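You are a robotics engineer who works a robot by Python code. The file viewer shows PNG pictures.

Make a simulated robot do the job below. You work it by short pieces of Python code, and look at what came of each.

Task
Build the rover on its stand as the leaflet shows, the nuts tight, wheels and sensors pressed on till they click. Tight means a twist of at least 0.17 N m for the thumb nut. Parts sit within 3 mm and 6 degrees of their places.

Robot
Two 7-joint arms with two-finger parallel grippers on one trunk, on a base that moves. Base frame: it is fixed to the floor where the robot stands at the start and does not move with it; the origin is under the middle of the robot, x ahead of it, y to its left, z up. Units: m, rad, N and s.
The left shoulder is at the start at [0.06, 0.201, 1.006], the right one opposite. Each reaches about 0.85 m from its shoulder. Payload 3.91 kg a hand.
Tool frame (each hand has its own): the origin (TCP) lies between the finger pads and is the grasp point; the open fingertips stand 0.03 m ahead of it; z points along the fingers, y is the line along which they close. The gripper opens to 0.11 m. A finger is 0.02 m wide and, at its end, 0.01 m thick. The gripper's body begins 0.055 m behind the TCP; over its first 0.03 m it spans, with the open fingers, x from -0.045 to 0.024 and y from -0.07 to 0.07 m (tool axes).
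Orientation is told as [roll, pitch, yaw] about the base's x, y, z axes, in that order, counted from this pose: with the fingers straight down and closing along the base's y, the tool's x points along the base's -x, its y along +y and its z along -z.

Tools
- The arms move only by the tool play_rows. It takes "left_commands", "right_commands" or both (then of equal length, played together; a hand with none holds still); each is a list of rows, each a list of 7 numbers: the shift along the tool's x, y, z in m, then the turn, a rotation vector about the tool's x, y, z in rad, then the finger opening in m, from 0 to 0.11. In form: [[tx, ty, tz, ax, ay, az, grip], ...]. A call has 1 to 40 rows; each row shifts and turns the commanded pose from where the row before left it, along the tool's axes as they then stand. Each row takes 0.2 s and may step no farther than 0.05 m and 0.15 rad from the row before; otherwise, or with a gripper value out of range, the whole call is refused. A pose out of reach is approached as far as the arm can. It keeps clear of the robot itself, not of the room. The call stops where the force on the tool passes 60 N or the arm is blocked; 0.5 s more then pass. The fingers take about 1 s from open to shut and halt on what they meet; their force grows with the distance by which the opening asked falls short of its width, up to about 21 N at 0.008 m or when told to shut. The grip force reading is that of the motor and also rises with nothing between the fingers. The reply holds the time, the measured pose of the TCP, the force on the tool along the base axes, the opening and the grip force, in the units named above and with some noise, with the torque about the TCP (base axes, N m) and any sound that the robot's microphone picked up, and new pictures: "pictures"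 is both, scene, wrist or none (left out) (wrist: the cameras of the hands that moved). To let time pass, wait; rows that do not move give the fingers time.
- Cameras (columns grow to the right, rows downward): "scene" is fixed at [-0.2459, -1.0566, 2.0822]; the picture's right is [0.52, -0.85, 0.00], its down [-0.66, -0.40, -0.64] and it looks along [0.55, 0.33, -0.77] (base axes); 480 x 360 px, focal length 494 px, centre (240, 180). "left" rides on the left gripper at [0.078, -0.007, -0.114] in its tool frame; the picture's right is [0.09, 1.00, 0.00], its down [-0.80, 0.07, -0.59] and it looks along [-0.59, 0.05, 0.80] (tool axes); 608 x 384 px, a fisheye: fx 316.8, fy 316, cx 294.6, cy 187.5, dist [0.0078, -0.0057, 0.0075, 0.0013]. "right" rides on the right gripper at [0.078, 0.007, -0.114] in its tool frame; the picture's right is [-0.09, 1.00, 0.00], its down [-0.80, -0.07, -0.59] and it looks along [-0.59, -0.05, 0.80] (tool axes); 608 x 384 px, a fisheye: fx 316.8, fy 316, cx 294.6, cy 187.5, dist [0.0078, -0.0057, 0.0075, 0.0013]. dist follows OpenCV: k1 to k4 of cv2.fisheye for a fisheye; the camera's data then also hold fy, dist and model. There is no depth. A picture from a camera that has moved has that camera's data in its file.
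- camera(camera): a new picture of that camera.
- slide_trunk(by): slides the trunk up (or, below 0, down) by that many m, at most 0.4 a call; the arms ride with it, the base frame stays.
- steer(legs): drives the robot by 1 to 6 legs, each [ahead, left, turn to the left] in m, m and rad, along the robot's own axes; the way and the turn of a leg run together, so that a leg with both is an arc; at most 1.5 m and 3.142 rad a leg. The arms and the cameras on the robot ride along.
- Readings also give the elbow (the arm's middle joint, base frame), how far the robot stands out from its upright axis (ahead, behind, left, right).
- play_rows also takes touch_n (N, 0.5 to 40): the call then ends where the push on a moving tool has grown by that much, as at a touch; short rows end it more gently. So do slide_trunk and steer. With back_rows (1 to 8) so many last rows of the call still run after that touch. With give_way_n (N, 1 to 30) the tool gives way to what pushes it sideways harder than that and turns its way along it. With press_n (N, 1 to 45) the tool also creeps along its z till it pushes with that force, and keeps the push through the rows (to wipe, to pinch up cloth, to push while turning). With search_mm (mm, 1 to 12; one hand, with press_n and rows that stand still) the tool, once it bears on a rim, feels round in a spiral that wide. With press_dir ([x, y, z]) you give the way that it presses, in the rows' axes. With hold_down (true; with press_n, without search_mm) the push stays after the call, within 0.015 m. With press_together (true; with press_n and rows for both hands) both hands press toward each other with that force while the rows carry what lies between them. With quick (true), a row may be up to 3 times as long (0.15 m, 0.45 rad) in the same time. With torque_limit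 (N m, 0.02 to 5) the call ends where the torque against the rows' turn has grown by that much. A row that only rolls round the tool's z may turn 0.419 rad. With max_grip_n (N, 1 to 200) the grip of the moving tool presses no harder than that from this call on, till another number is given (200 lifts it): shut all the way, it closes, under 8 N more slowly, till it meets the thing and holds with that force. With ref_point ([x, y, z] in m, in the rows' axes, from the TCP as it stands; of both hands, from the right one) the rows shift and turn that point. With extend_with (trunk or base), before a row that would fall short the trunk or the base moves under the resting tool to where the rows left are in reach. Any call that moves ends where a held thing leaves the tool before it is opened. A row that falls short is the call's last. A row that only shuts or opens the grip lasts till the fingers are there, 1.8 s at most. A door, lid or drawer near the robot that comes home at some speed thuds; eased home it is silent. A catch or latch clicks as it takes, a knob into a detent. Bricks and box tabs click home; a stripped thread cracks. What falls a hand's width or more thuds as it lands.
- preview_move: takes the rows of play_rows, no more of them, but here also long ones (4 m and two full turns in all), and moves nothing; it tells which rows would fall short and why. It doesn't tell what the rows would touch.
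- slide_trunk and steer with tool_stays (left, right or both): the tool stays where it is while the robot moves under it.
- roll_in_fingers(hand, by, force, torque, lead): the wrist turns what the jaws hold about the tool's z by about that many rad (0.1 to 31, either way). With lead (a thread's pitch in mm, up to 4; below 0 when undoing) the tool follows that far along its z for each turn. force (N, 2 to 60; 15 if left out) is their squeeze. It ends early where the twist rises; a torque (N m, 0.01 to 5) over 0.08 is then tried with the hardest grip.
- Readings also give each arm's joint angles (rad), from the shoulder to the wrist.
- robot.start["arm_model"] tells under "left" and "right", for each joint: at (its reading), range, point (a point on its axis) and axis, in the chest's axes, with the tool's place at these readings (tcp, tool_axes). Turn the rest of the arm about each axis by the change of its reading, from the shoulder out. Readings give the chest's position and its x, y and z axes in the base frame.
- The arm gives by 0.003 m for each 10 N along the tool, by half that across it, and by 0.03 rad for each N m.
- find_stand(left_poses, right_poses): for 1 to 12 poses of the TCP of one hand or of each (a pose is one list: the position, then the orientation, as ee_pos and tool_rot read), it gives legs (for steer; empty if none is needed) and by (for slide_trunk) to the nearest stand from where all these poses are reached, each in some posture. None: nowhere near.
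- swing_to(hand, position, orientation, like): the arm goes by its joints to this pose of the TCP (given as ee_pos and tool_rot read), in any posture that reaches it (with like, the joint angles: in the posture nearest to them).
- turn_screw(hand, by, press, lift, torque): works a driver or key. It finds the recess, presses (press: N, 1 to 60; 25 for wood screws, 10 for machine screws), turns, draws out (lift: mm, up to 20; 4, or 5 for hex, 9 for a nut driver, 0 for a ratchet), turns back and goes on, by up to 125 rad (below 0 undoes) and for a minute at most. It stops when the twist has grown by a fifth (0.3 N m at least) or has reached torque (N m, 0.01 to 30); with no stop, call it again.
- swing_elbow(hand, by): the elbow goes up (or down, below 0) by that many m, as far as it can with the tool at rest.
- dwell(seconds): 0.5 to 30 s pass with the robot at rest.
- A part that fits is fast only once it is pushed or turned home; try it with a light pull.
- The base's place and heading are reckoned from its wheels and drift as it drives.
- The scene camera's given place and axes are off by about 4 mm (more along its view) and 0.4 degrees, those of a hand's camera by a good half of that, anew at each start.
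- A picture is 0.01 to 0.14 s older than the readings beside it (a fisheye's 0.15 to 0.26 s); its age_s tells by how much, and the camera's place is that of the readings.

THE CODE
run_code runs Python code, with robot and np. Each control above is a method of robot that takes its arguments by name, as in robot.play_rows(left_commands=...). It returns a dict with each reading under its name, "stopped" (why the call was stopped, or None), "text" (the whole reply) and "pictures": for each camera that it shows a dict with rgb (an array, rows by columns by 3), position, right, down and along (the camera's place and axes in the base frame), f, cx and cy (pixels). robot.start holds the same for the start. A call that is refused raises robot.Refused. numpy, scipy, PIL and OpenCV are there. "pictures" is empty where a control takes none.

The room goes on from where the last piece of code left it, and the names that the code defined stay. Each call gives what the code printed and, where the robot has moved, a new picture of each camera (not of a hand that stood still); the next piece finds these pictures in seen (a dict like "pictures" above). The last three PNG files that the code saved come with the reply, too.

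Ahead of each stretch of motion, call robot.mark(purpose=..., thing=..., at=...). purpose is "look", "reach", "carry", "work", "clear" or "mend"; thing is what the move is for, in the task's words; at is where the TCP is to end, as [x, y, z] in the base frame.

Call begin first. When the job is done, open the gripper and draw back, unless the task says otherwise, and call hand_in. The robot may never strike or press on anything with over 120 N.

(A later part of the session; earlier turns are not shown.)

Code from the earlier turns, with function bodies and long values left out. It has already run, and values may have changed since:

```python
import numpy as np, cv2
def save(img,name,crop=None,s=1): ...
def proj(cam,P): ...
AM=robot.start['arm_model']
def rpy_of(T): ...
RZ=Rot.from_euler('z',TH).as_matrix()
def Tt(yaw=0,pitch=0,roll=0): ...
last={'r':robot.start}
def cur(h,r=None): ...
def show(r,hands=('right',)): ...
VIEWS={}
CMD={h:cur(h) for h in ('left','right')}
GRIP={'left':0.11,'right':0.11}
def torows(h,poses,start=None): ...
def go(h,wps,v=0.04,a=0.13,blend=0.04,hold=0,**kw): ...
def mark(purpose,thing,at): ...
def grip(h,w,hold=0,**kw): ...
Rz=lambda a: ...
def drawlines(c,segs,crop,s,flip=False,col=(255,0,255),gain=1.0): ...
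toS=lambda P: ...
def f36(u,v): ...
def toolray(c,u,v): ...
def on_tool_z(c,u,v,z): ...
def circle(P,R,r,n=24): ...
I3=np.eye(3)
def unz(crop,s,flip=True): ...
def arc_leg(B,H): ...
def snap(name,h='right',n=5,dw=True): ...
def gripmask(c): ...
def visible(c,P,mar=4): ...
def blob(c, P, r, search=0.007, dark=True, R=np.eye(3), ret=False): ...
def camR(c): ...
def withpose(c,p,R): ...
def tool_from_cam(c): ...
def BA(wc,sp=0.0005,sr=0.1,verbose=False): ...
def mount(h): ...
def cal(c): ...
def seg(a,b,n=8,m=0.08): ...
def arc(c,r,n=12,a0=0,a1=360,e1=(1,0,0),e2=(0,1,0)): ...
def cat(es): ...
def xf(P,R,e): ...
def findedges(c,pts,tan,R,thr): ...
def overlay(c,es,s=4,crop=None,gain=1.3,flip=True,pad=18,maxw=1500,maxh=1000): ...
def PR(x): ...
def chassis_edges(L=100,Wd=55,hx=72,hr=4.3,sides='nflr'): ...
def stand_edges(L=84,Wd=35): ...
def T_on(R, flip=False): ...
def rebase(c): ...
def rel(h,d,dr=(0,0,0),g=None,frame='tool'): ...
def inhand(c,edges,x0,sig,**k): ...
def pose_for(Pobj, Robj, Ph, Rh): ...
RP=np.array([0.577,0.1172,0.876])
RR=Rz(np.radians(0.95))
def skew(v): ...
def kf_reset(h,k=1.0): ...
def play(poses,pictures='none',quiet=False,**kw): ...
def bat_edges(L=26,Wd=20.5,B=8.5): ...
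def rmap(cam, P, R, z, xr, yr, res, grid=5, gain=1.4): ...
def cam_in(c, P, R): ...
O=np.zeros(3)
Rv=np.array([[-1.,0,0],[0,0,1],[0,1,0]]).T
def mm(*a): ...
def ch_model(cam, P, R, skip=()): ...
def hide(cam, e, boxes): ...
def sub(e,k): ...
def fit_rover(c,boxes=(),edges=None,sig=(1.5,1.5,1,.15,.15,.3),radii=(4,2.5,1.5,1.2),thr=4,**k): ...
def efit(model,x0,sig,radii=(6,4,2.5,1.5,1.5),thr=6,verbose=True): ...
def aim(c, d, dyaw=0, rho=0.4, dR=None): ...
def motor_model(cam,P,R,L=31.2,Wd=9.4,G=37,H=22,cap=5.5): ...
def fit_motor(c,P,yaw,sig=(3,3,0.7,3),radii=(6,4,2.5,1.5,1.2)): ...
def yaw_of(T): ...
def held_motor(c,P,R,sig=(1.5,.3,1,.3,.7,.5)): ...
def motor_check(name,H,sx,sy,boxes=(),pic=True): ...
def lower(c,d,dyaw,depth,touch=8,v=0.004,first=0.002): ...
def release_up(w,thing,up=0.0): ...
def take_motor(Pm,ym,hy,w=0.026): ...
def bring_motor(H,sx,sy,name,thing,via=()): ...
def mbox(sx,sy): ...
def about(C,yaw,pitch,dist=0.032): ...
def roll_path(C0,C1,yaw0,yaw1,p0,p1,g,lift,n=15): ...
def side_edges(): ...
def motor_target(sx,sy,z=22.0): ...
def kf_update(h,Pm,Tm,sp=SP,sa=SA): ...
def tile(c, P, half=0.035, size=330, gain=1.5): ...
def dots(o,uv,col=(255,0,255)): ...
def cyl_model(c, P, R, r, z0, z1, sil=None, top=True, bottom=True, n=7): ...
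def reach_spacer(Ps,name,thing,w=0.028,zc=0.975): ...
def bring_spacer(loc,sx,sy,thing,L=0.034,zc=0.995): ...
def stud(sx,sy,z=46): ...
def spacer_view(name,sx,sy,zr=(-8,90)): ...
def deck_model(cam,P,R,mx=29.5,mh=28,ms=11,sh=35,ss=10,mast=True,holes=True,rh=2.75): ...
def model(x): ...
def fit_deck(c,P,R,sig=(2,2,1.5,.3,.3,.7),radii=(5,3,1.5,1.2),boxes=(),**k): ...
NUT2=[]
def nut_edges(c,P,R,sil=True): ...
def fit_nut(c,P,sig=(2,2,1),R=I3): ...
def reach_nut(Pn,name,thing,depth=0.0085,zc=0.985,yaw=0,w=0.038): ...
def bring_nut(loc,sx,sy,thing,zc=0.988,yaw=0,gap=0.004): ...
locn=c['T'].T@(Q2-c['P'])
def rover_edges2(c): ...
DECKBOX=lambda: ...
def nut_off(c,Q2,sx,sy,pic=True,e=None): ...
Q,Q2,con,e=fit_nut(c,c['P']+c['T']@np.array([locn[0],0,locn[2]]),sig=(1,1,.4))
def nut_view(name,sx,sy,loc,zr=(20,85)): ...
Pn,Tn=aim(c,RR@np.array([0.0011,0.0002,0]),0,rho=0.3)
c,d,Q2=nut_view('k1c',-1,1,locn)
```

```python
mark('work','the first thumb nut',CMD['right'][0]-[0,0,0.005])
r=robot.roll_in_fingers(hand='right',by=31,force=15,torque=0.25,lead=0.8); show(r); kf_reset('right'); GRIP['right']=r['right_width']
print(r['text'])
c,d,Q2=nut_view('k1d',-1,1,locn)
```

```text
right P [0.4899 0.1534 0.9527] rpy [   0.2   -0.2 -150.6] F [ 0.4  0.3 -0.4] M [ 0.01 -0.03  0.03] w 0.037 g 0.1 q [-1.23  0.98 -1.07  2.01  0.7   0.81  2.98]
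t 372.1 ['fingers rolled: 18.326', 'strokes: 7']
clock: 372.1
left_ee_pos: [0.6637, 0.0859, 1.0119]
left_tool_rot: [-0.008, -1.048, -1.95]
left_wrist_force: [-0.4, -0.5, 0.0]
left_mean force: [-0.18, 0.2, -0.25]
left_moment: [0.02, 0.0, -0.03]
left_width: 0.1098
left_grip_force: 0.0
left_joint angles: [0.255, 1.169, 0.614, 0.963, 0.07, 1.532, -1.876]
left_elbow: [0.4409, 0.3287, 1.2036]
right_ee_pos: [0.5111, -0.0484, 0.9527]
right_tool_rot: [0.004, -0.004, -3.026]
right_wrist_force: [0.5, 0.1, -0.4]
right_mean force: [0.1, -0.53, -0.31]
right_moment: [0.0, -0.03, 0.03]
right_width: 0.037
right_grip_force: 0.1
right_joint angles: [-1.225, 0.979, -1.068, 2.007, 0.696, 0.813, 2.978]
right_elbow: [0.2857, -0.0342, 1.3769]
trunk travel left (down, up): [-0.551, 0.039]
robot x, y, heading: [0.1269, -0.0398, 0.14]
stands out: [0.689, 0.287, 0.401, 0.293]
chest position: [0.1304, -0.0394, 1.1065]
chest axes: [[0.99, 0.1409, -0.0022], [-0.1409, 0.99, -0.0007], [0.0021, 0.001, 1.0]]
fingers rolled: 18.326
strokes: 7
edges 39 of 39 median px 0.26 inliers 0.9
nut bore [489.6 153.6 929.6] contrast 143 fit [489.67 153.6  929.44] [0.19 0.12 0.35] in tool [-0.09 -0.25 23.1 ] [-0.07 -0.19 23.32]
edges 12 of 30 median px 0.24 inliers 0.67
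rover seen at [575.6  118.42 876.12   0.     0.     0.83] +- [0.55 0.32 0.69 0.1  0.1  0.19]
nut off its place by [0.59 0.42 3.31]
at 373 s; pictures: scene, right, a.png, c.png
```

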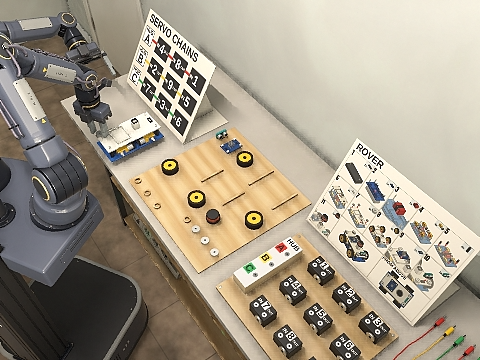

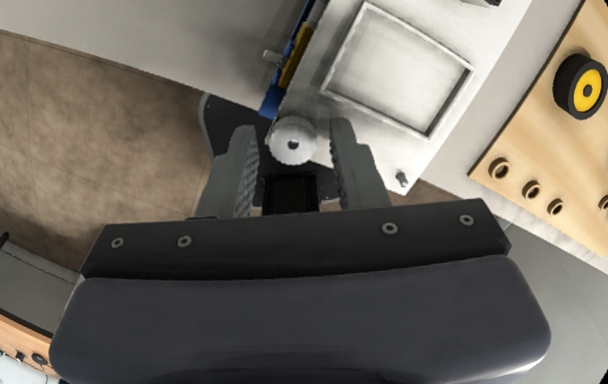

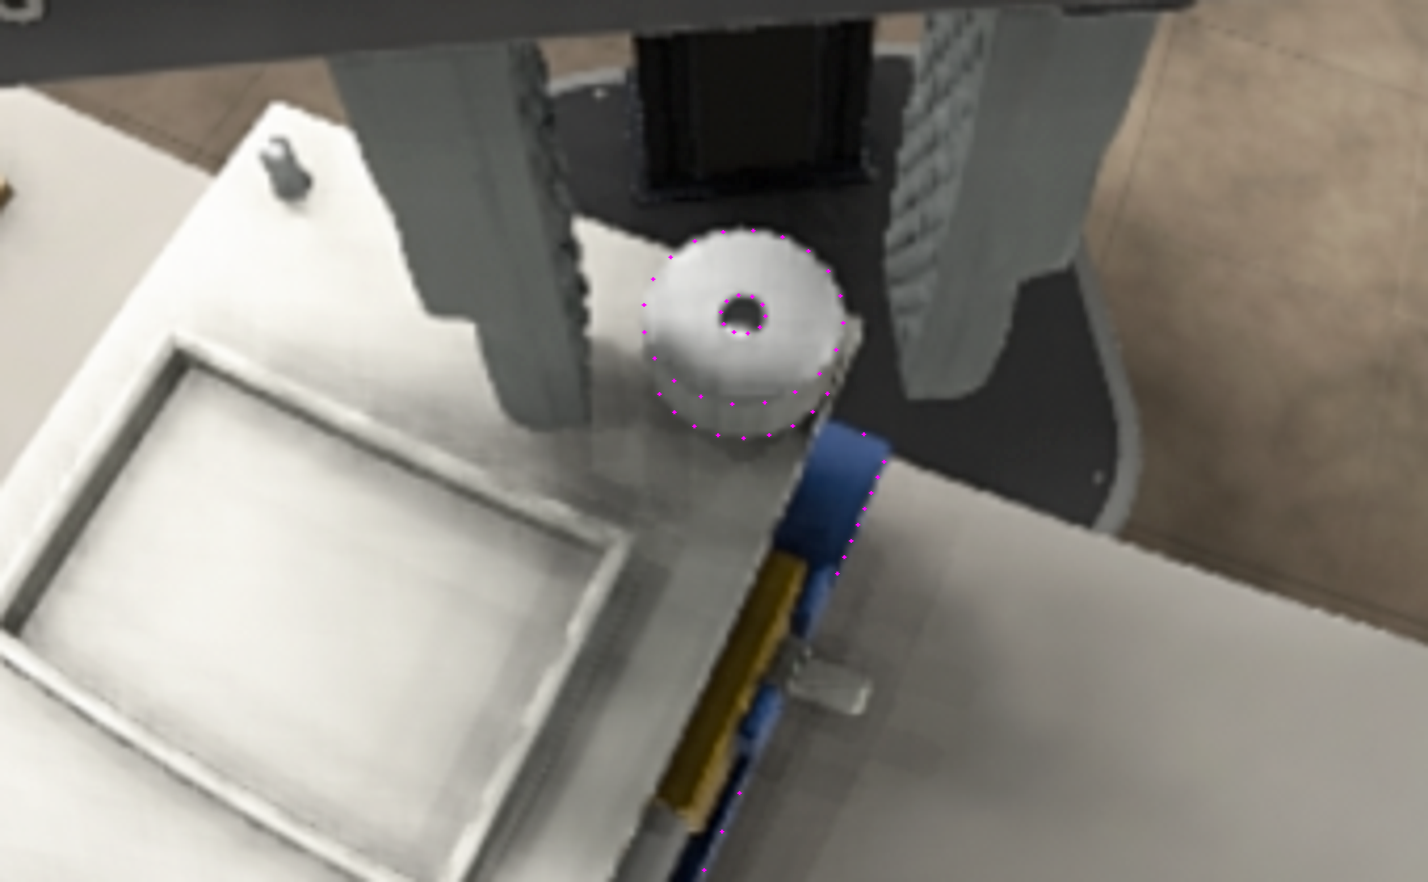

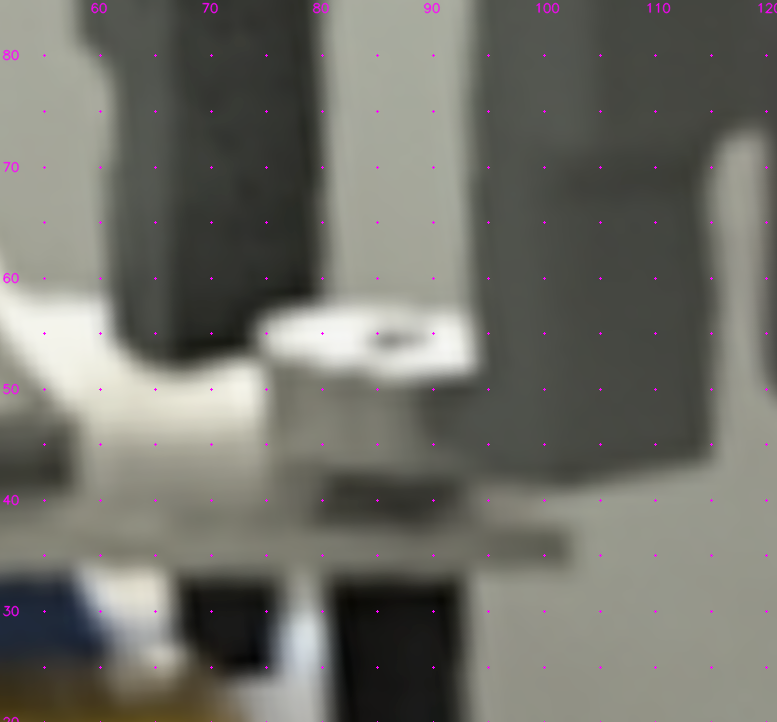

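```python
def yaw_of(T): return np.degrees(rpy_of(T))[2]
def roll_poses(h,total,g,step=0.405,start=None):
    # pure rolls about the tool's z, eased at both ends
    P,T=start or CMD[h]; n=int(np.ceil(abs(total)/step))+1; w=np.ones(n); w[0]=w[-1]=0.5; a=np.cumsum(w)/w.sum()*total
    return [(P,T@Rz(x),g) for x in a]
ps=roll_poses('right',-np.radians(345),0.030)
print(robot.preview_move(right_commands=torows('right',ps))['text'])
print(AM['right']['range'])
r=play({'right':ps})
snap('k1e',n=3); c=cal('k1e'); Q,Q2,con,e=fit_nut(c,c['P']+c['T']@mm(0,0,23.2),sig=(1,1,.6))
```

```text
every row is in reach
[[-2.25147, 2.25147], [-1.46608, 2.05949], [-2.56563, 2.56563], [0.03491, 2.6529], [-2.86234, 2.86234], [-2.00713, 2.00713], [-3.00197, 3.00197]]
right aim [0.4899 0.1534 0.9527] err mm [-1.1 -0.4  2.3] deg [-0.11  0.16 -0.02]
right P [0.4888 0.1531 0.955 ] rpy [   0.3   -0.3 -165.6] F [ 0.  -0.6 -0.4] M [-0.02  0.   -0.02] w 0.03 g 0.0 q [-0.17  0.65  0.34  2.01 -0.73  0.84 -1.8 ]
t 376.2 ["right joints allow a turn about the tool's z of: [6.283, -1.396]"]
edges 35 of 39 median px 0.16 inliers 1.0
nut bore [491.8 152.4 930.7] contrast 59 fit [491.23 152.28 930.37] [0.26 0.1  0.48] in tool [ 1.57 -0.02 23.19] [ 1.04 -0.06 23.55]
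at 377 s; pictures: scene, right
```

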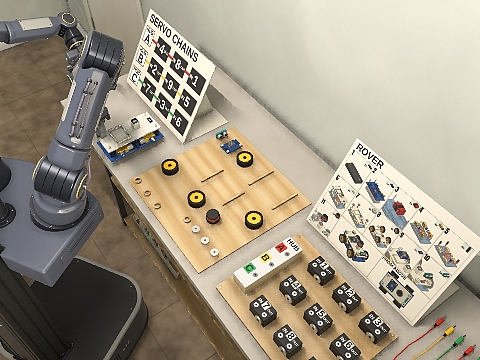

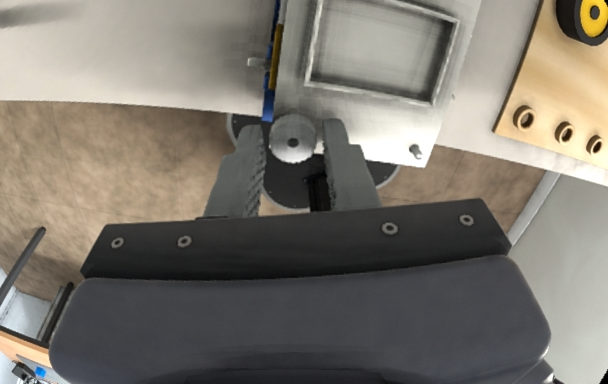

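```python
def stroke(total,shift=(0,0,0),g=0.019,tl=0.10,step=0.405):
    P,T=CMD['right']
    if np.linalg.norm(shift)>1e-4: play({'right':[(P+T@np.array(shift),T,GRIP['right'])]},quiet=True)
    r=grip('right',g,quiet=True); F0=RZ.T@np.array(r['right_wrist_force']); print('shut: w',r['right_width'],'g',r['right_grip_force'],'F',F0.round(1))
    T0=CMD['right'][1]; r=play({'right':roll_poses('right',total,g,step)},torque_limit=tl,quiet=True)
    P,T=cur('right'); print('turned: P',P,'yaw',round(yaw_of(T),1),'F',(RZ.T@np.array(r['right_wrist_force'])).round(1),'M',r['right_moment'],'q',np.round(r['right_joint angles'],2),'t',r['clock'])
    return r
r=stroke(5.6,mm(0.9,0,0.8))
print(r['text'])
snap('k1f',n=3); c=cal('k1f'); Q,Q2,con,e=fit_nut(c,c['P']+c['T']@mm(0,0,23.2),sig=(1,1,.6))
```

```text
shut: w 0.0232 g 10.4 F [ 0.4 -0.5  1.6]
turned: P [0.4918 0.1523 0.9514] yaw -126.9 F [-0.4 -2.3  0. ] M [0.06, 0.03, 0.04] q [-1.19  0.94 -1.02  2.01  0.64  0.78  2.61] t 381.5
clock: 381.5
left_ee_pos: [0.6638, 0.0858, 1.012]
left_tool_rot: [-0.007, -1.049, -1.951]
left_wrist_force: [0.6, 0.7, -0.8]
left_moment: [0.04, -0.02, 0.01]
left_width: 0.1098
left_grip_force: 0.1
left_joint angles: [0.255, 1.169, 0.613, 0.963, 0.07, 1.532, -1.878]
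left_elbow: [0.4409, 0.3287, 1.2036]
right_ee_pos: [0.5124, -0.0502, 0.9514]
right_tool_rot: [0.0, -0.011, -2.612]
right_wrist_force: [-1.3, -2.0, 0.0]
right_moment: [0.06, 0.03, 0.04]
right_width: 0.0232
right_grip_force: 10.4
right_joint angles: [-1.192, 0.941, -1.018, 2.007, 0.635, 0.784, 2.611]
right_elbow: [0.2916, -0.0486, 1.3798]
right joints allow a turn about the tool's z of: [0.873, -6.283]
trunk travel left (down, up): [-0.551, 0.039]
robot x, y, heading: [0.1269, -0.0398, 0.14]
stands out: [0.689, 0.287, 0.401, 0.293]
chest position: [0.1304, -0.0394, 1.1068]
chest axes: [[0.99, 0.1408, -0.0023], [-0.1408, 0.99, -0.0007], [0.0021, 0.001, 1.0]]
edges 27 of 39 median px 0.25 inliers 0.93
nut bore [490.7 152.8 928.4] contrast 115 fit [491.19 152.51 928.14] [0.21 0.23 0.52] in tool [ 0.36 -0.62 23.2 ] [ 0.44 -0.07 23.47]
at 382 s; pictures: scene, right
```

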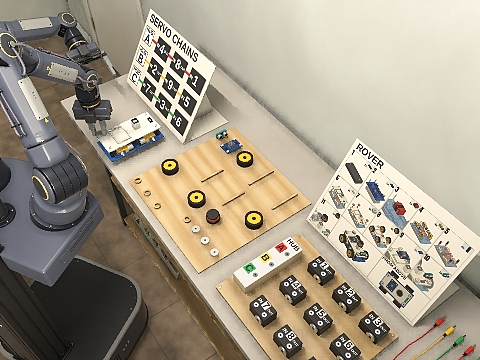

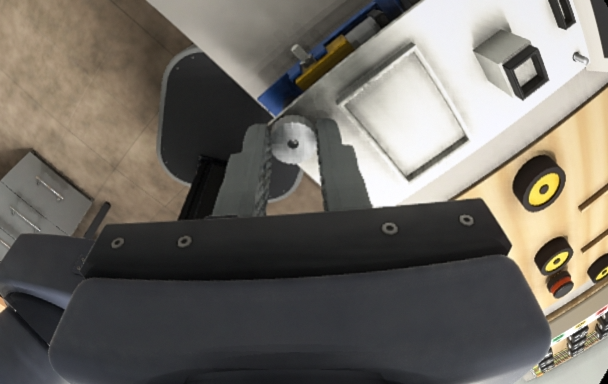

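```python
def wind_back(total,dz=0.0006,shift=(0,0,0),w=0.030,g=None):
    P,T=CMD['right']; P2_=P+np.array(shift)+T@np.array([0,0,dz]); T1=T@Rz(-0.12)
    ps=[(P,T,w),(P2_,T1,w)]+roll_poses('right',-(total-0.12),w,start=(P2_,T1))
    if g is not None: ps.append((ps[-1][0],ps[-1][1],g))
    return play({'right':ps},quiet=True)
def run_down(n,total=5.6,g=0.019,tl=0.10,first_back=True,w=0.030):
    shift=np.zeros(3)
    for k in range(n):
        if k or first_back:
            r=wind_back(total,0.0007*total/6.283,shift,w,g); F0=RZ.T@np.array(r['right_wrist_force'])
            if r['stopped']: return r
        else: r=grip('right',g,quiet=True); F0=RZ.T@np.array(r['right_wrist_force'])
        T0=CMD['right'][1]; r=play({'right':roll_poses('right',total,g)},torque_limit=tl,quiet=True)
        P,T=cur('right'); F=RZ.T@np.array(r['right_wrist_force']); print(k,'P',P,'yaw',round(yaw_of(T),1),'F',F0.round(1),F.round(1),'Mz',r['right_moment'][2],'w',r['right_width'],'t',r['clock'])
        if r['stopped']: return r
        Fm=(F+F0)/2; shift=np.array([Fm[0],Fm[1],0])*0.00012 if np.hypot(*Fm[:2])>2.5 else np.zeros(3)
    return r
r=run_down(5)
print(r['stopped'])
c,d,Q2=nut_view('k1g',-1,1,locn)
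```

```text
STOPPED stopped in row 6 (right hand): the torque grew by the amount asked; the commanded pose is now the measured one
0 P [0.4905 0.1517 0.9518] yaw 103.2 F [-1.   0.3 -0.3] [-1.7  1.1  0.1] Mz -0.07 w 0.023 t 388.6
stopped in row 6 (right hand): the torque grew by the amount asked; the commanded pose is now the measured one
edges 23 of 39 median px 0.19 inliers 0.87
nut bore [490.6 151.  928.4] contrast 37 fit [490.51 151.21 928.33] [0.13 0.22 0.37] in tool [ 0.54 -0.14 23.1 ] [ 0.32 -0.07 23.18]
numpy/_core/fromnumeric.py:3860: RuntimeWarning: Mean of empty slice.
  return _methods._mean(a, axis=axis, dtype=dtype,
numpy/_core/_methods.py:144: RuntimeWarning: invalid value encountered in scalar divide
  ret = ret.dtype.type(ret / rcount)
code64:12: RuntimeWarning: Mean of empty slice.
  if verbose: print('edges',len(e),'of',sum(len(t[2]) for t in tg),'median px',np.median(np.abs(e)).round(2),'inliers',(np.abs(e)<0.7).mean().round(2))
edges 0 of 28 median px nan inliers nan
rover seen at [577.   117.2  876.     0.     0.     0.95] +- [1.5 1.5 0.7 0.1 0.1 0.2]
nut off its place by [ 0.09 -0.56  2.33]
at 389 s; pictures: scene, right, a.png, c.png
```

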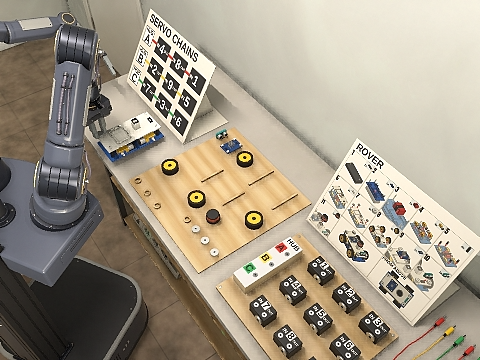

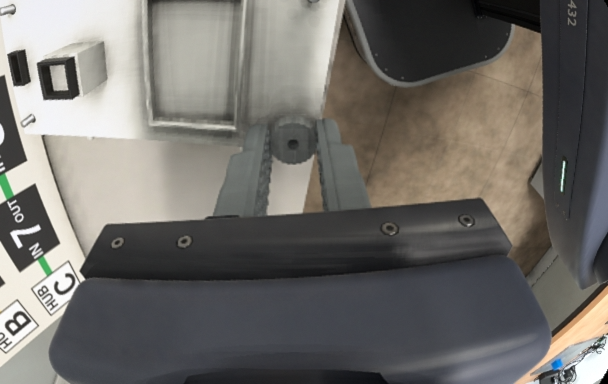

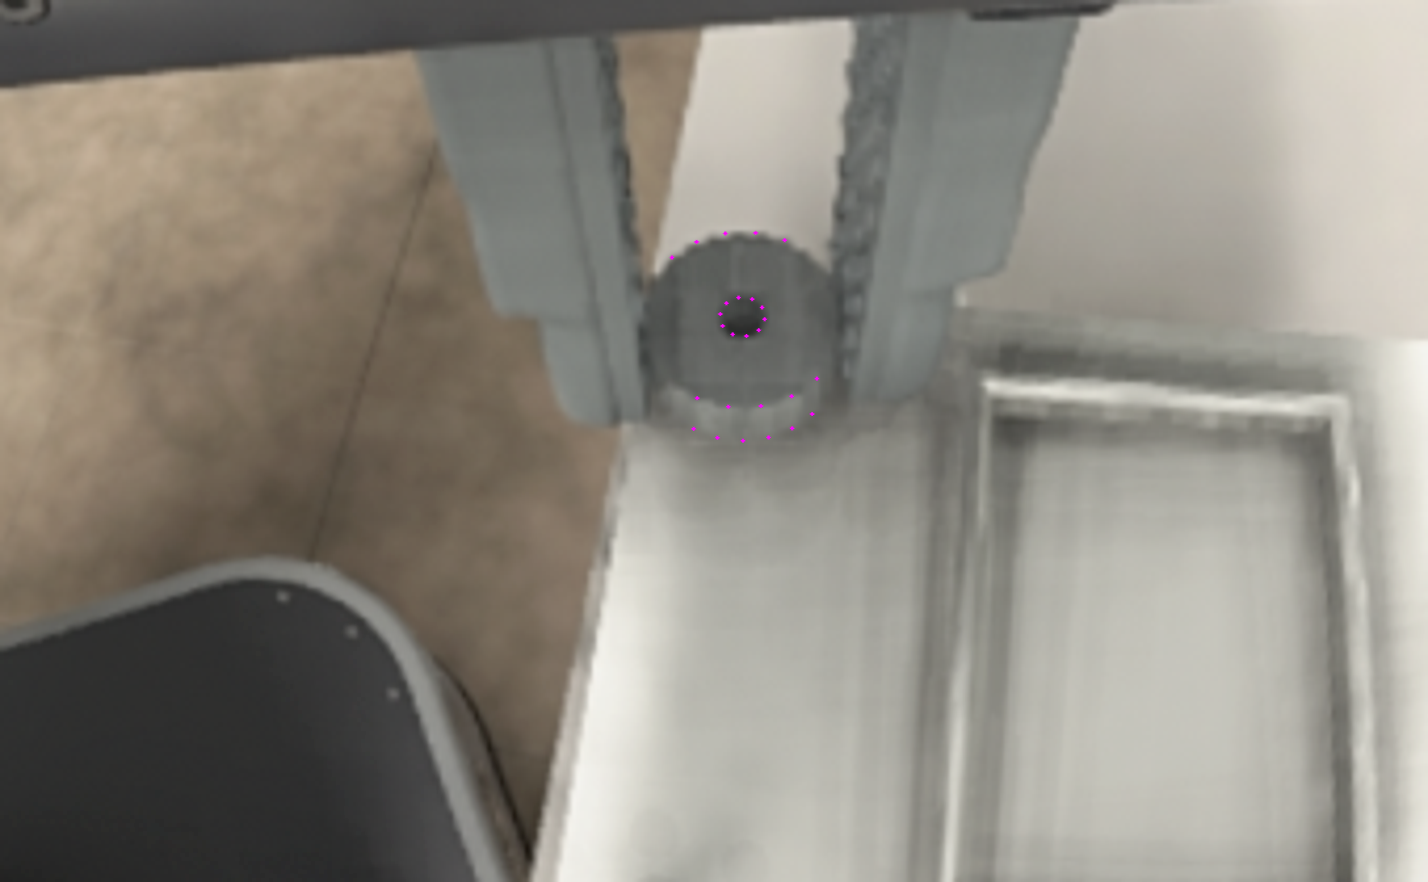

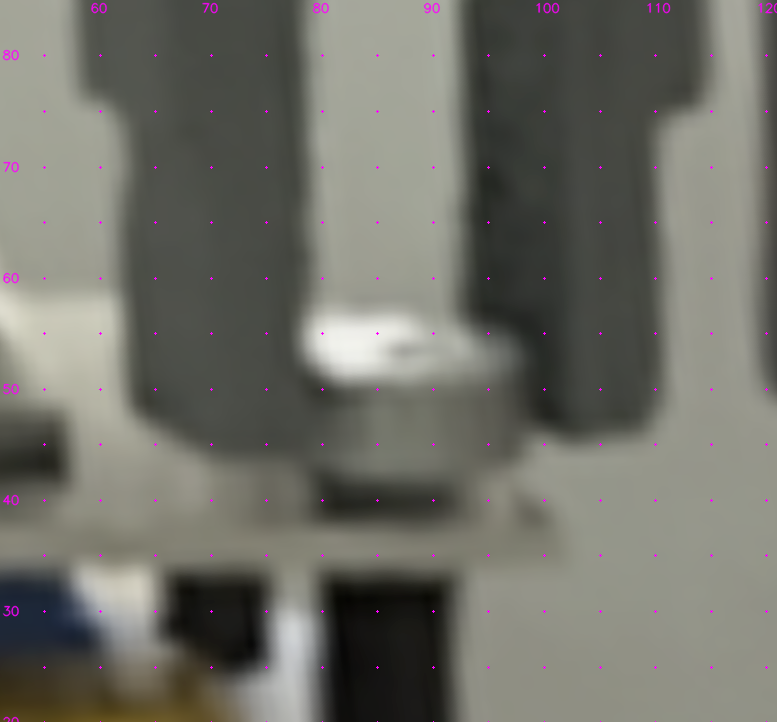

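```python
r=robot.roll_in_fingers(hand='right',by=2.5,force=21,torque=0.25,lead=0.7); show(r); kf_reset('right'); GRIP['right']=r['right_width']
c,d,Q2=nut_view('k1h',-1,1,locn)
```

```text
right P [0.49   0.1529 0.9519] rpy [ -0.2   0.5 -13.9] F [-0.6  0.6 -0.3] M [ 0.01  0.04 -0.01] w 0.0357 g 0.1 q [-0.82  0.69 -0.49  2.01 -0.02  0.66  1.21]
t 404.4 ['fingers rolled: 2.496', 'strokes: 3']
edges 38 of 39 median px 0.21 inliers 0.92
nut bore [488.4 151.9 928.7] contrast 96 fit [488.56 151.85 928.6 ] [0.19 0.11 0.36] in tool [ 1.11 -0.8  23.11] [ 0.96 -0.86 23.23]
edges 41 of 63 median px 0.14 inliers 0.98
rover seen at [575.48 116.57 875.95   0.01  -0.     0.72] +- [0.15 0.25 0.41 0.1  0.1  0.13]
nut off its place by [-0.48  0.38  2.64]
at 405 s; pictures: scene, right, a.png, c.png
```

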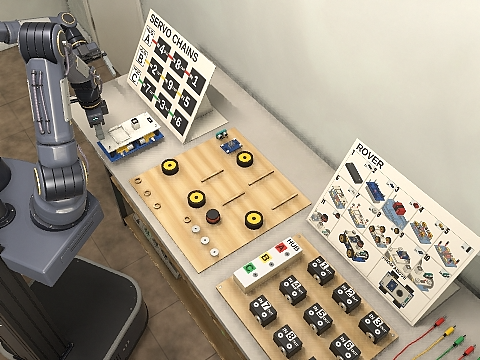

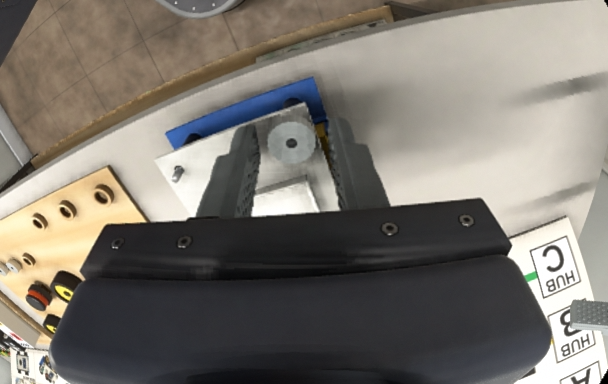

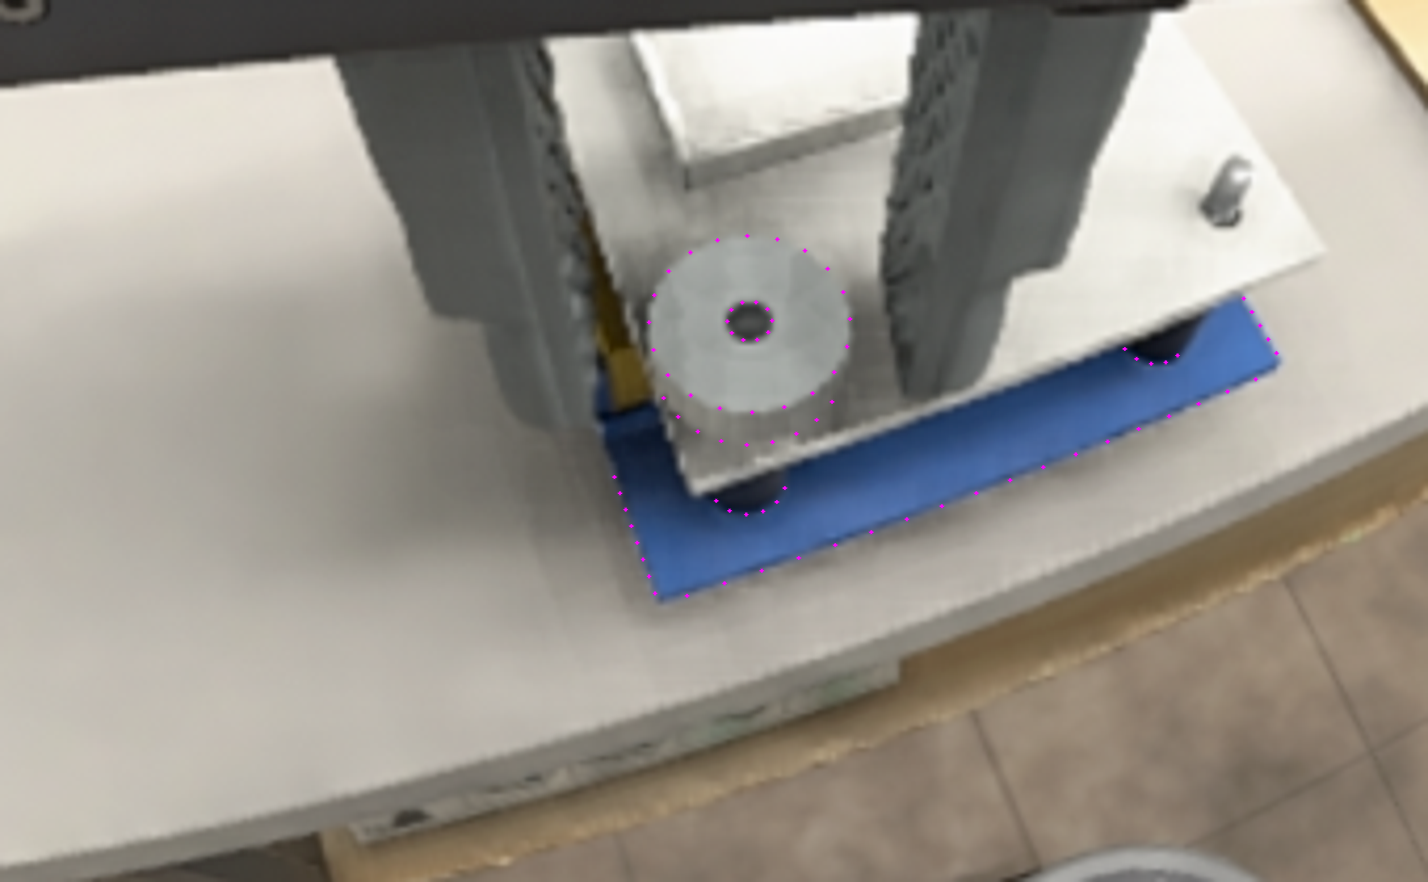

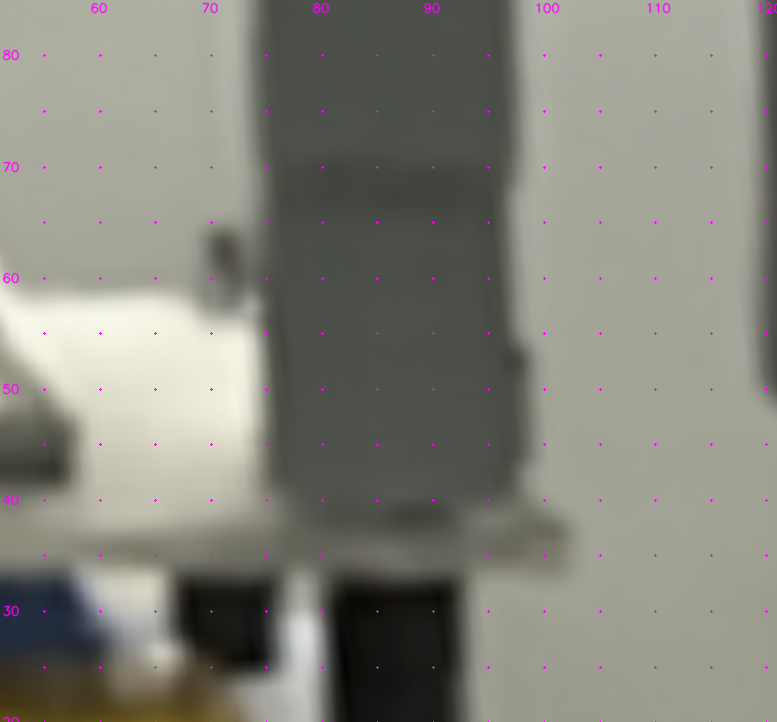

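```python
P,T=CMD['right']; Pn,Tn=aim(c,c['T']@mm(0.9,-0.8,1.2),0,rho=0.2)
play({'right':[(Pn,Tn,GRIP['right'])]},quiet=True)
r=grip('right',0.0,quiet=True); print('shut',r['right_width'],r['right_grip_force'],r['right_wrist_force'],r['right_moment'])
def mz(n=3):
    out=[]
    for _ in range(n): r=robot.dwell(seconds=0.5); out.append(r['right_moment'][2])
    last['r']=r; return out
print('zero',mz(2)); snap('k1i',n=3,dw=False)
for k in range(3):
    P,T=CMD['right']; r=play({'right':[(P,T@Rz(0.04*(i+1)),0.0) for i in range(4)]},torque_limit=0.24,quiet=True)
    print('yaw',round(yaw_of(cur('right')[1]),1),'M',r['right_moment'],'F',r['right_wrist_force'],mz(2))
    if r['stopped']: break
snap('k1j',n=3,dw=False)
save(np.hstack([drawlines(VIEWS[n],[],(255,110,330,180),9,True,gain=1.0) for n in ('k1i','k1j')]),'a.png')
```

```text
shut 0.0228 20.8 [0.9, -0.1, 0.1] [0.0, 0.01, -0.02]
zero [0.03, 0.05]
yaw -22.6 M [0.05, -0.01, 0.21] F [1.6, 1.9, 1.3] [0.18, 0.1]
yaw -31.7 M [0.0, -0.02, 0.11] F [-0.5, 0.3, 0.4] [0.08, 0.06]
yaw -40.8 M [-0.02, 0.02, 0.12] F [1.6, 1.0, 0.2] [0.08, 0.09]
at 414 s; pictures: scene, right, a.png
```

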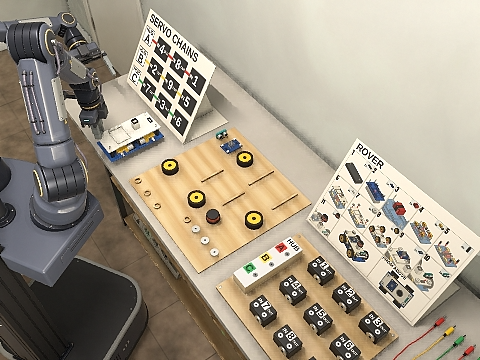

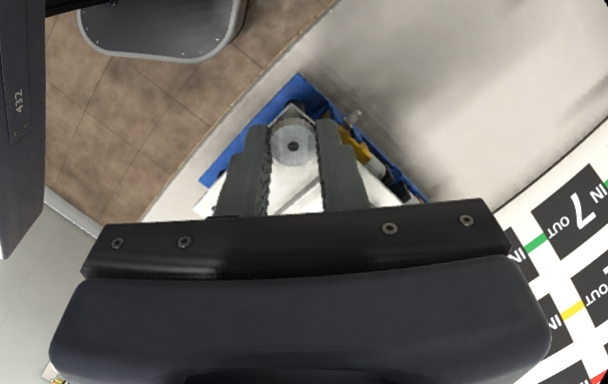

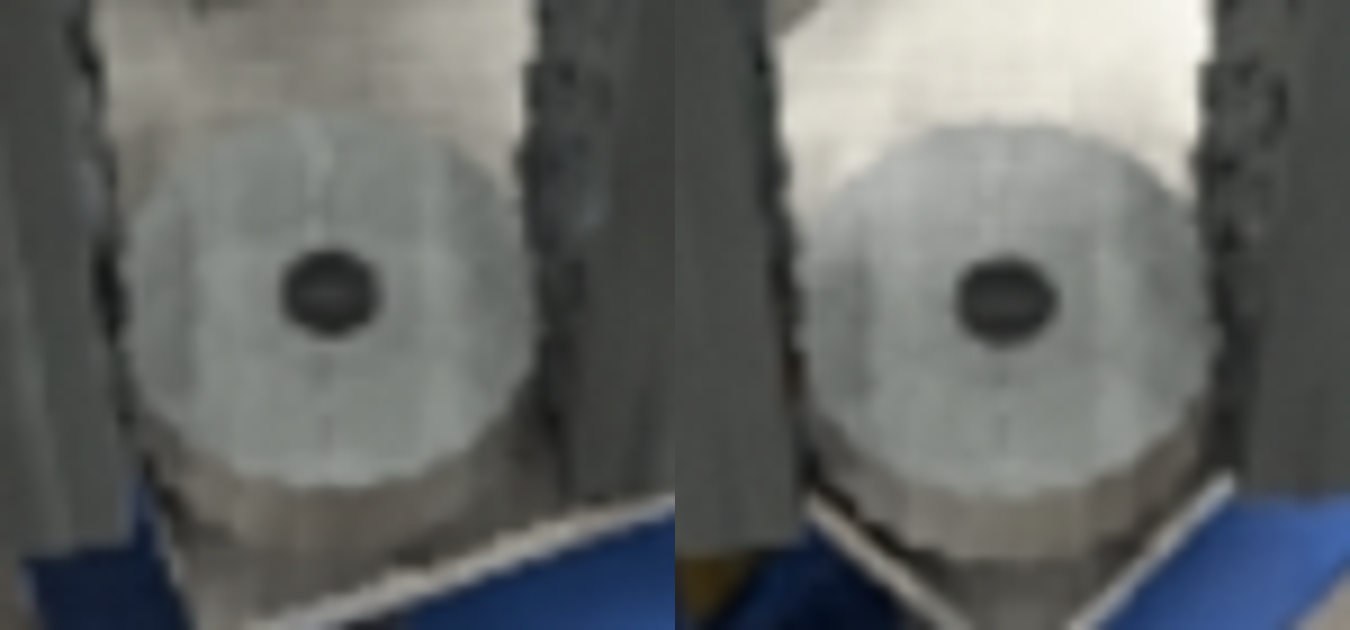

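```python
P,T=CMD['right']; r=play({'right':[(P,T@Rz(0.06*(i+1)),0.0) for i in range(9)]},torque_limit=0.14,quiet=True)
print('yaw',round(yaw_of(cur('right')[1]),1),'M',r['right_moment'],'F',r['right_wrist_force'],r['right_width'],r['clock']); print(r['stopped'])
snap('k1k',n=5); print(last['r']['right_moment'])
def rim_strip(name,Q,z0=-1,z1=-9):
    # the nut's side, unrolled: angle (table axes) across, height down
    c=cal(name); Qn=fit_nut(c,c['P']+c['T']@mm(0.3,0,22),sig=(1,1,.7))[1]
    a0=np.arctan2(*(c['position']-Qn)[1::-1]); a=a0+np.radians(np.linspace(-60,60,480)); zz=np.linspace(z0,z1,40)*1e-3
    pts=np.stack([Qn[0]+0.0119*np.cos(a)[None]+0*zz[:,None],Qn[1]+0.0119*np.sin(a)[None]+0*zz[:,None],Qn[2]+zz[:,None]+0*a[None]],-1)
    uv=proj(c,pts).astype(np.float32); o=cv2.remap(c['rgb'],uv[...,0],uv[...,1],cv2.INTER_CUBIC).astype(float); o=np.clip((o-o.mean())*4+128,0,255).astype(np.uint8)
    print(name,'centre angle',np.degrees(a0).round(1)); return cv2.resize(o,None,fx=2,fy=2)
save(np.vstack([rim_strip(n,None) for n in ('k1h','k1i','k1j','k1k')]),'a.png')
```

```text
STOPPED stopped in row 3 (right hand): the torque grew by the amount asked; the commanded pose is now the measured one
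yaw -45.8 M [0.04, -0.02, -0.1] F [0.6, -0.9, -0.4] 0.0225 414.8
stopped in row 3 (right hand): the torque grew by the amount asked; the commanded pose is now the measured one
[0.0, -0.03, -0.05]
edges 38 of 39 median px 0.22 inliers 0.89
nut bore [487.9 152.1 929.8] contrast 96 fit [488.25 151.97 929.23] [0.26 0.13 0.53] in tool [ 1.7  -0.74 22.01] [ 1.29 -0.82 22.6 ]
k1h centre angle 159.4
edges 25 of 39 median px 0.29 inliers 0.88
nut bore [488.8 150.8 927.9] contrast 80 fit [489.02 150.73 927.81] [0.3  0.17 0.59] in tool [-0.62 -0.12 21.99] [-0.81 -0.15 22.05]
k1i centre angle 160.1
edges 25 of 39 median px 0.22 inliers 0.96
nut bore [488.9 151.3 928.1] contrast 80 fit [489.16 151.17 927.79] [0.24 0.25 0.57] in tool [-0.05 -0.08 22.  ] [-0.34 -0.02 22.26]
k1j centre angle 133.4
edges 25 of 39 median px 0.29 inliers 0.96
nut bore [488.4 152.3 928.6] contrast 74 fit [488.63 152.08 928.38] [0.22 0.27 0.59] in tool [-0.33 -0.08 22.  ] [-0.64 -0.06 22.21]
k1k centre angle 128.3
at 415 s; pictures: scene, right, a.png
```

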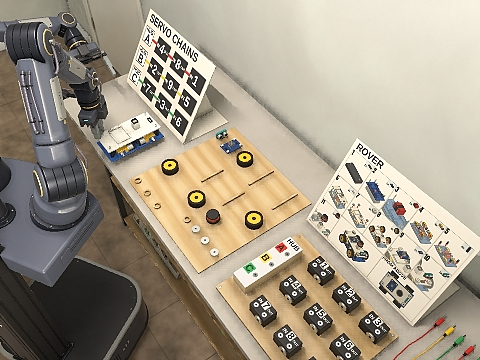

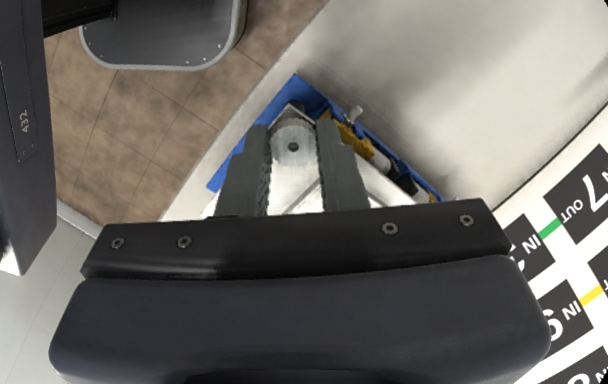

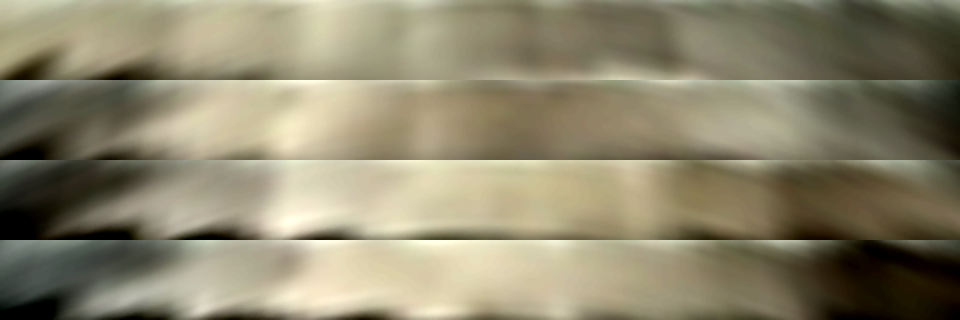

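```python
def last_twist(a=0.3,n=5):
    P,T=CMD['right']; r=play({'right':[(P,T@Rz(a*(i+1)/n),0.0) for i in range(n)]},quiet=True)
    print('last twist: M',r['right_moment'],'F',r['right_wrist_force'],[l for l in r['text'].split('\n') if 'sound' in l or 'crack' in l or 'heard' in l]); return r
last_twist()
release_up(0.032,'the first thumb nut')
c,Q,Q2,con=reach_nut(NUT2[1],'k2','the second thumb nut',zc=0.99,yaw=0)
```

```text
last twist: M [0.06, -0.04, 0.12] F [3.0, 1.7, 1.4] []
right aim [ 0.5609 -0.3209  0.8902] err mm [ 4.1 -0.9 -1.5] deg [ 0.34 -0.06 -0.06]
right P [ 0.5649 -0.3217  0.8887] rpy [ 0.3 -0.1 -0.1] F [-0.2  0.1 -1. ] M [-0.02  0.02 -0.02] w 0.0373 g 0.1 q [ 0.53  0.41 -0.72  2.06  0.31  0.46 -0.89]
t 422.1 ["right joints allow a turn about the tool's z of: [4.712, -3.316]"]
edges 32 of 39 median px 0.14 inliers 0.97
nut bore [ 561.  -321.9  867.7] contrast 105 fit [ 560.56 -321.82  868.54] [0.34 0.09 0.65] in tool [ 3.78 -0.47 21.12] [ 4.23 -0.37 20.3 ]
at 423 s; pictures: scene, right, a.png
```

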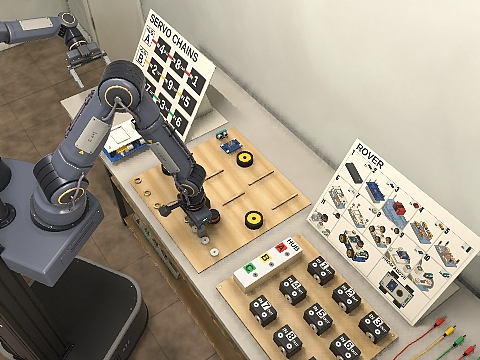

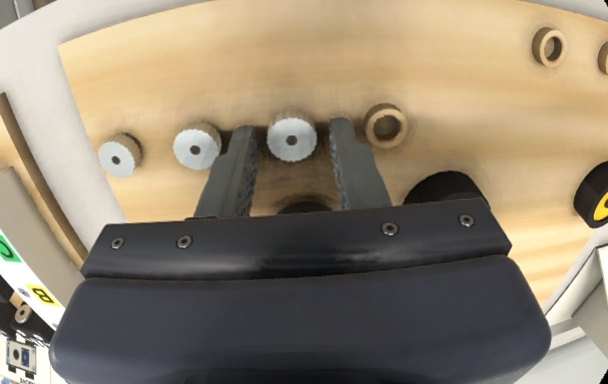

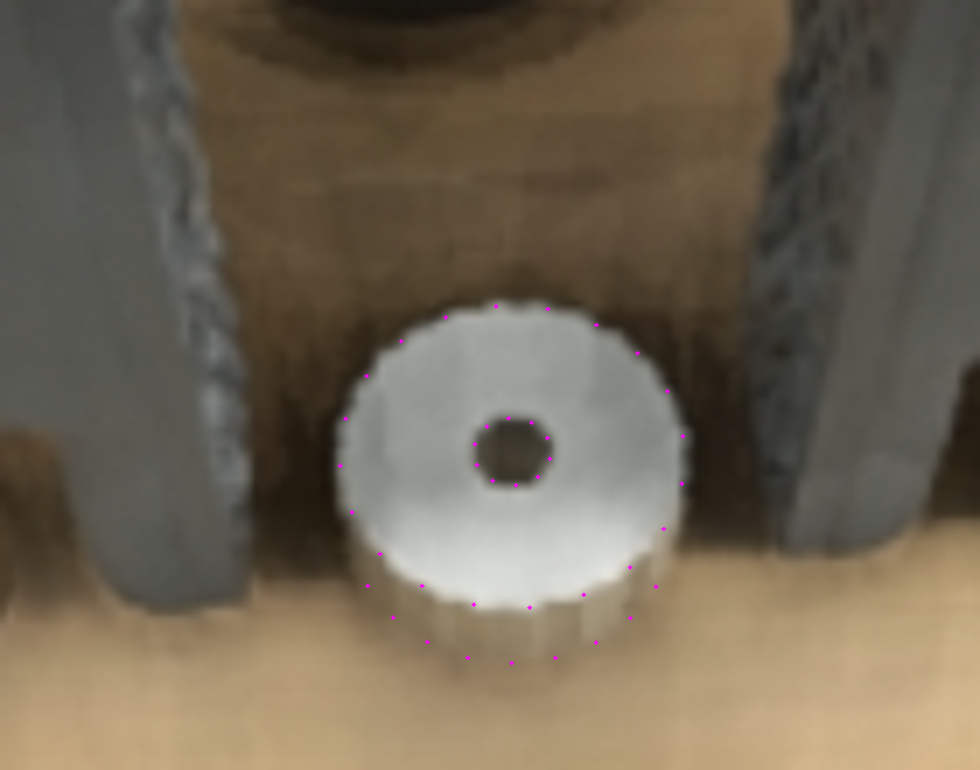

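```python
def centre_on(c,Q2,depth=0.008,tol=0.0009):
    loc=c['T'].T@(Q2-c['P']); want=np.array([0,0,0.031-depth]); e=loc-want
    if np.hypot(e[0],e[1]*0.6)>tol or abs(e[2])>0.0012:
        Pn,Tn=aim(c,c['T']@e,0,rho=0.3); go('right',[(Pn,Tt(round(yaw_of(Tn))))],v=0.004,quiet=True)
        snap('tmp',n=3); c=cal('tmp'); Q,Q2,con,_=fit_nut(c,Q2); loc=c['T'].T@(Q2-c['P'])
    return loc
locn=centre_on(c,(Q+Q2)/2)
if np.abs(locn[:2]).max()<0.002 and bring_nut(locn,-1,-1,'the second thumb nut',gap=0.005):
    c,d,Q2=nut_view('k2a',-1,-1,locn)
```

```text
edges 34 of 39 median px 0.17 inliers 0.97
nut bore [ 561.2 -321.3  868.1] contrast 112 fit [ 561.03 -321.27  868.6 ] [0.35 0.09 0.63] in tool [-0.35  0.34 22.91] [-0.14  0.37 22.43]
width 0.023
right aim [0.491  0.0798 0.9644] err mm [-0.6  0.2 -0.8] deg [-0.29 -0.06  0.05]
right P [0.4903 0.08   0.9636] rpy [-0.3 -0.1  0.1] F [-0.3 -0.1 -0.6] M [ 0.01 -0.03 -0.02] w 0.023 g 21.4 q [-0.61  0.46 -0.34  2.2  -0.32  0.63  1.11]
t 429.4 ["right joints allow a turn about the tool's z of: [3.316, -4.887]"]
edges 24 of 39 median px 0.15 inliers 0.83
nut bore [490.1  79.2 941.2] contrast 73 fit [490.21  79.26 941.14] [0.22 0.13 0.37] in tool [-0.29 -0.12 22.43] [-0.36 -0.09 22.47]
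edges 46 of 62 median px 0.12 inliers 0.96
rover seen at [576.42 116.37 876.03   0.01  -0.     0.78] +- [0.15 0.2  0.39 0.1  0.1  0.12]
nut off its place by [-0.7   0.08 15.13]
at 430 s; pictures: scene, right, a.png, c.png
```

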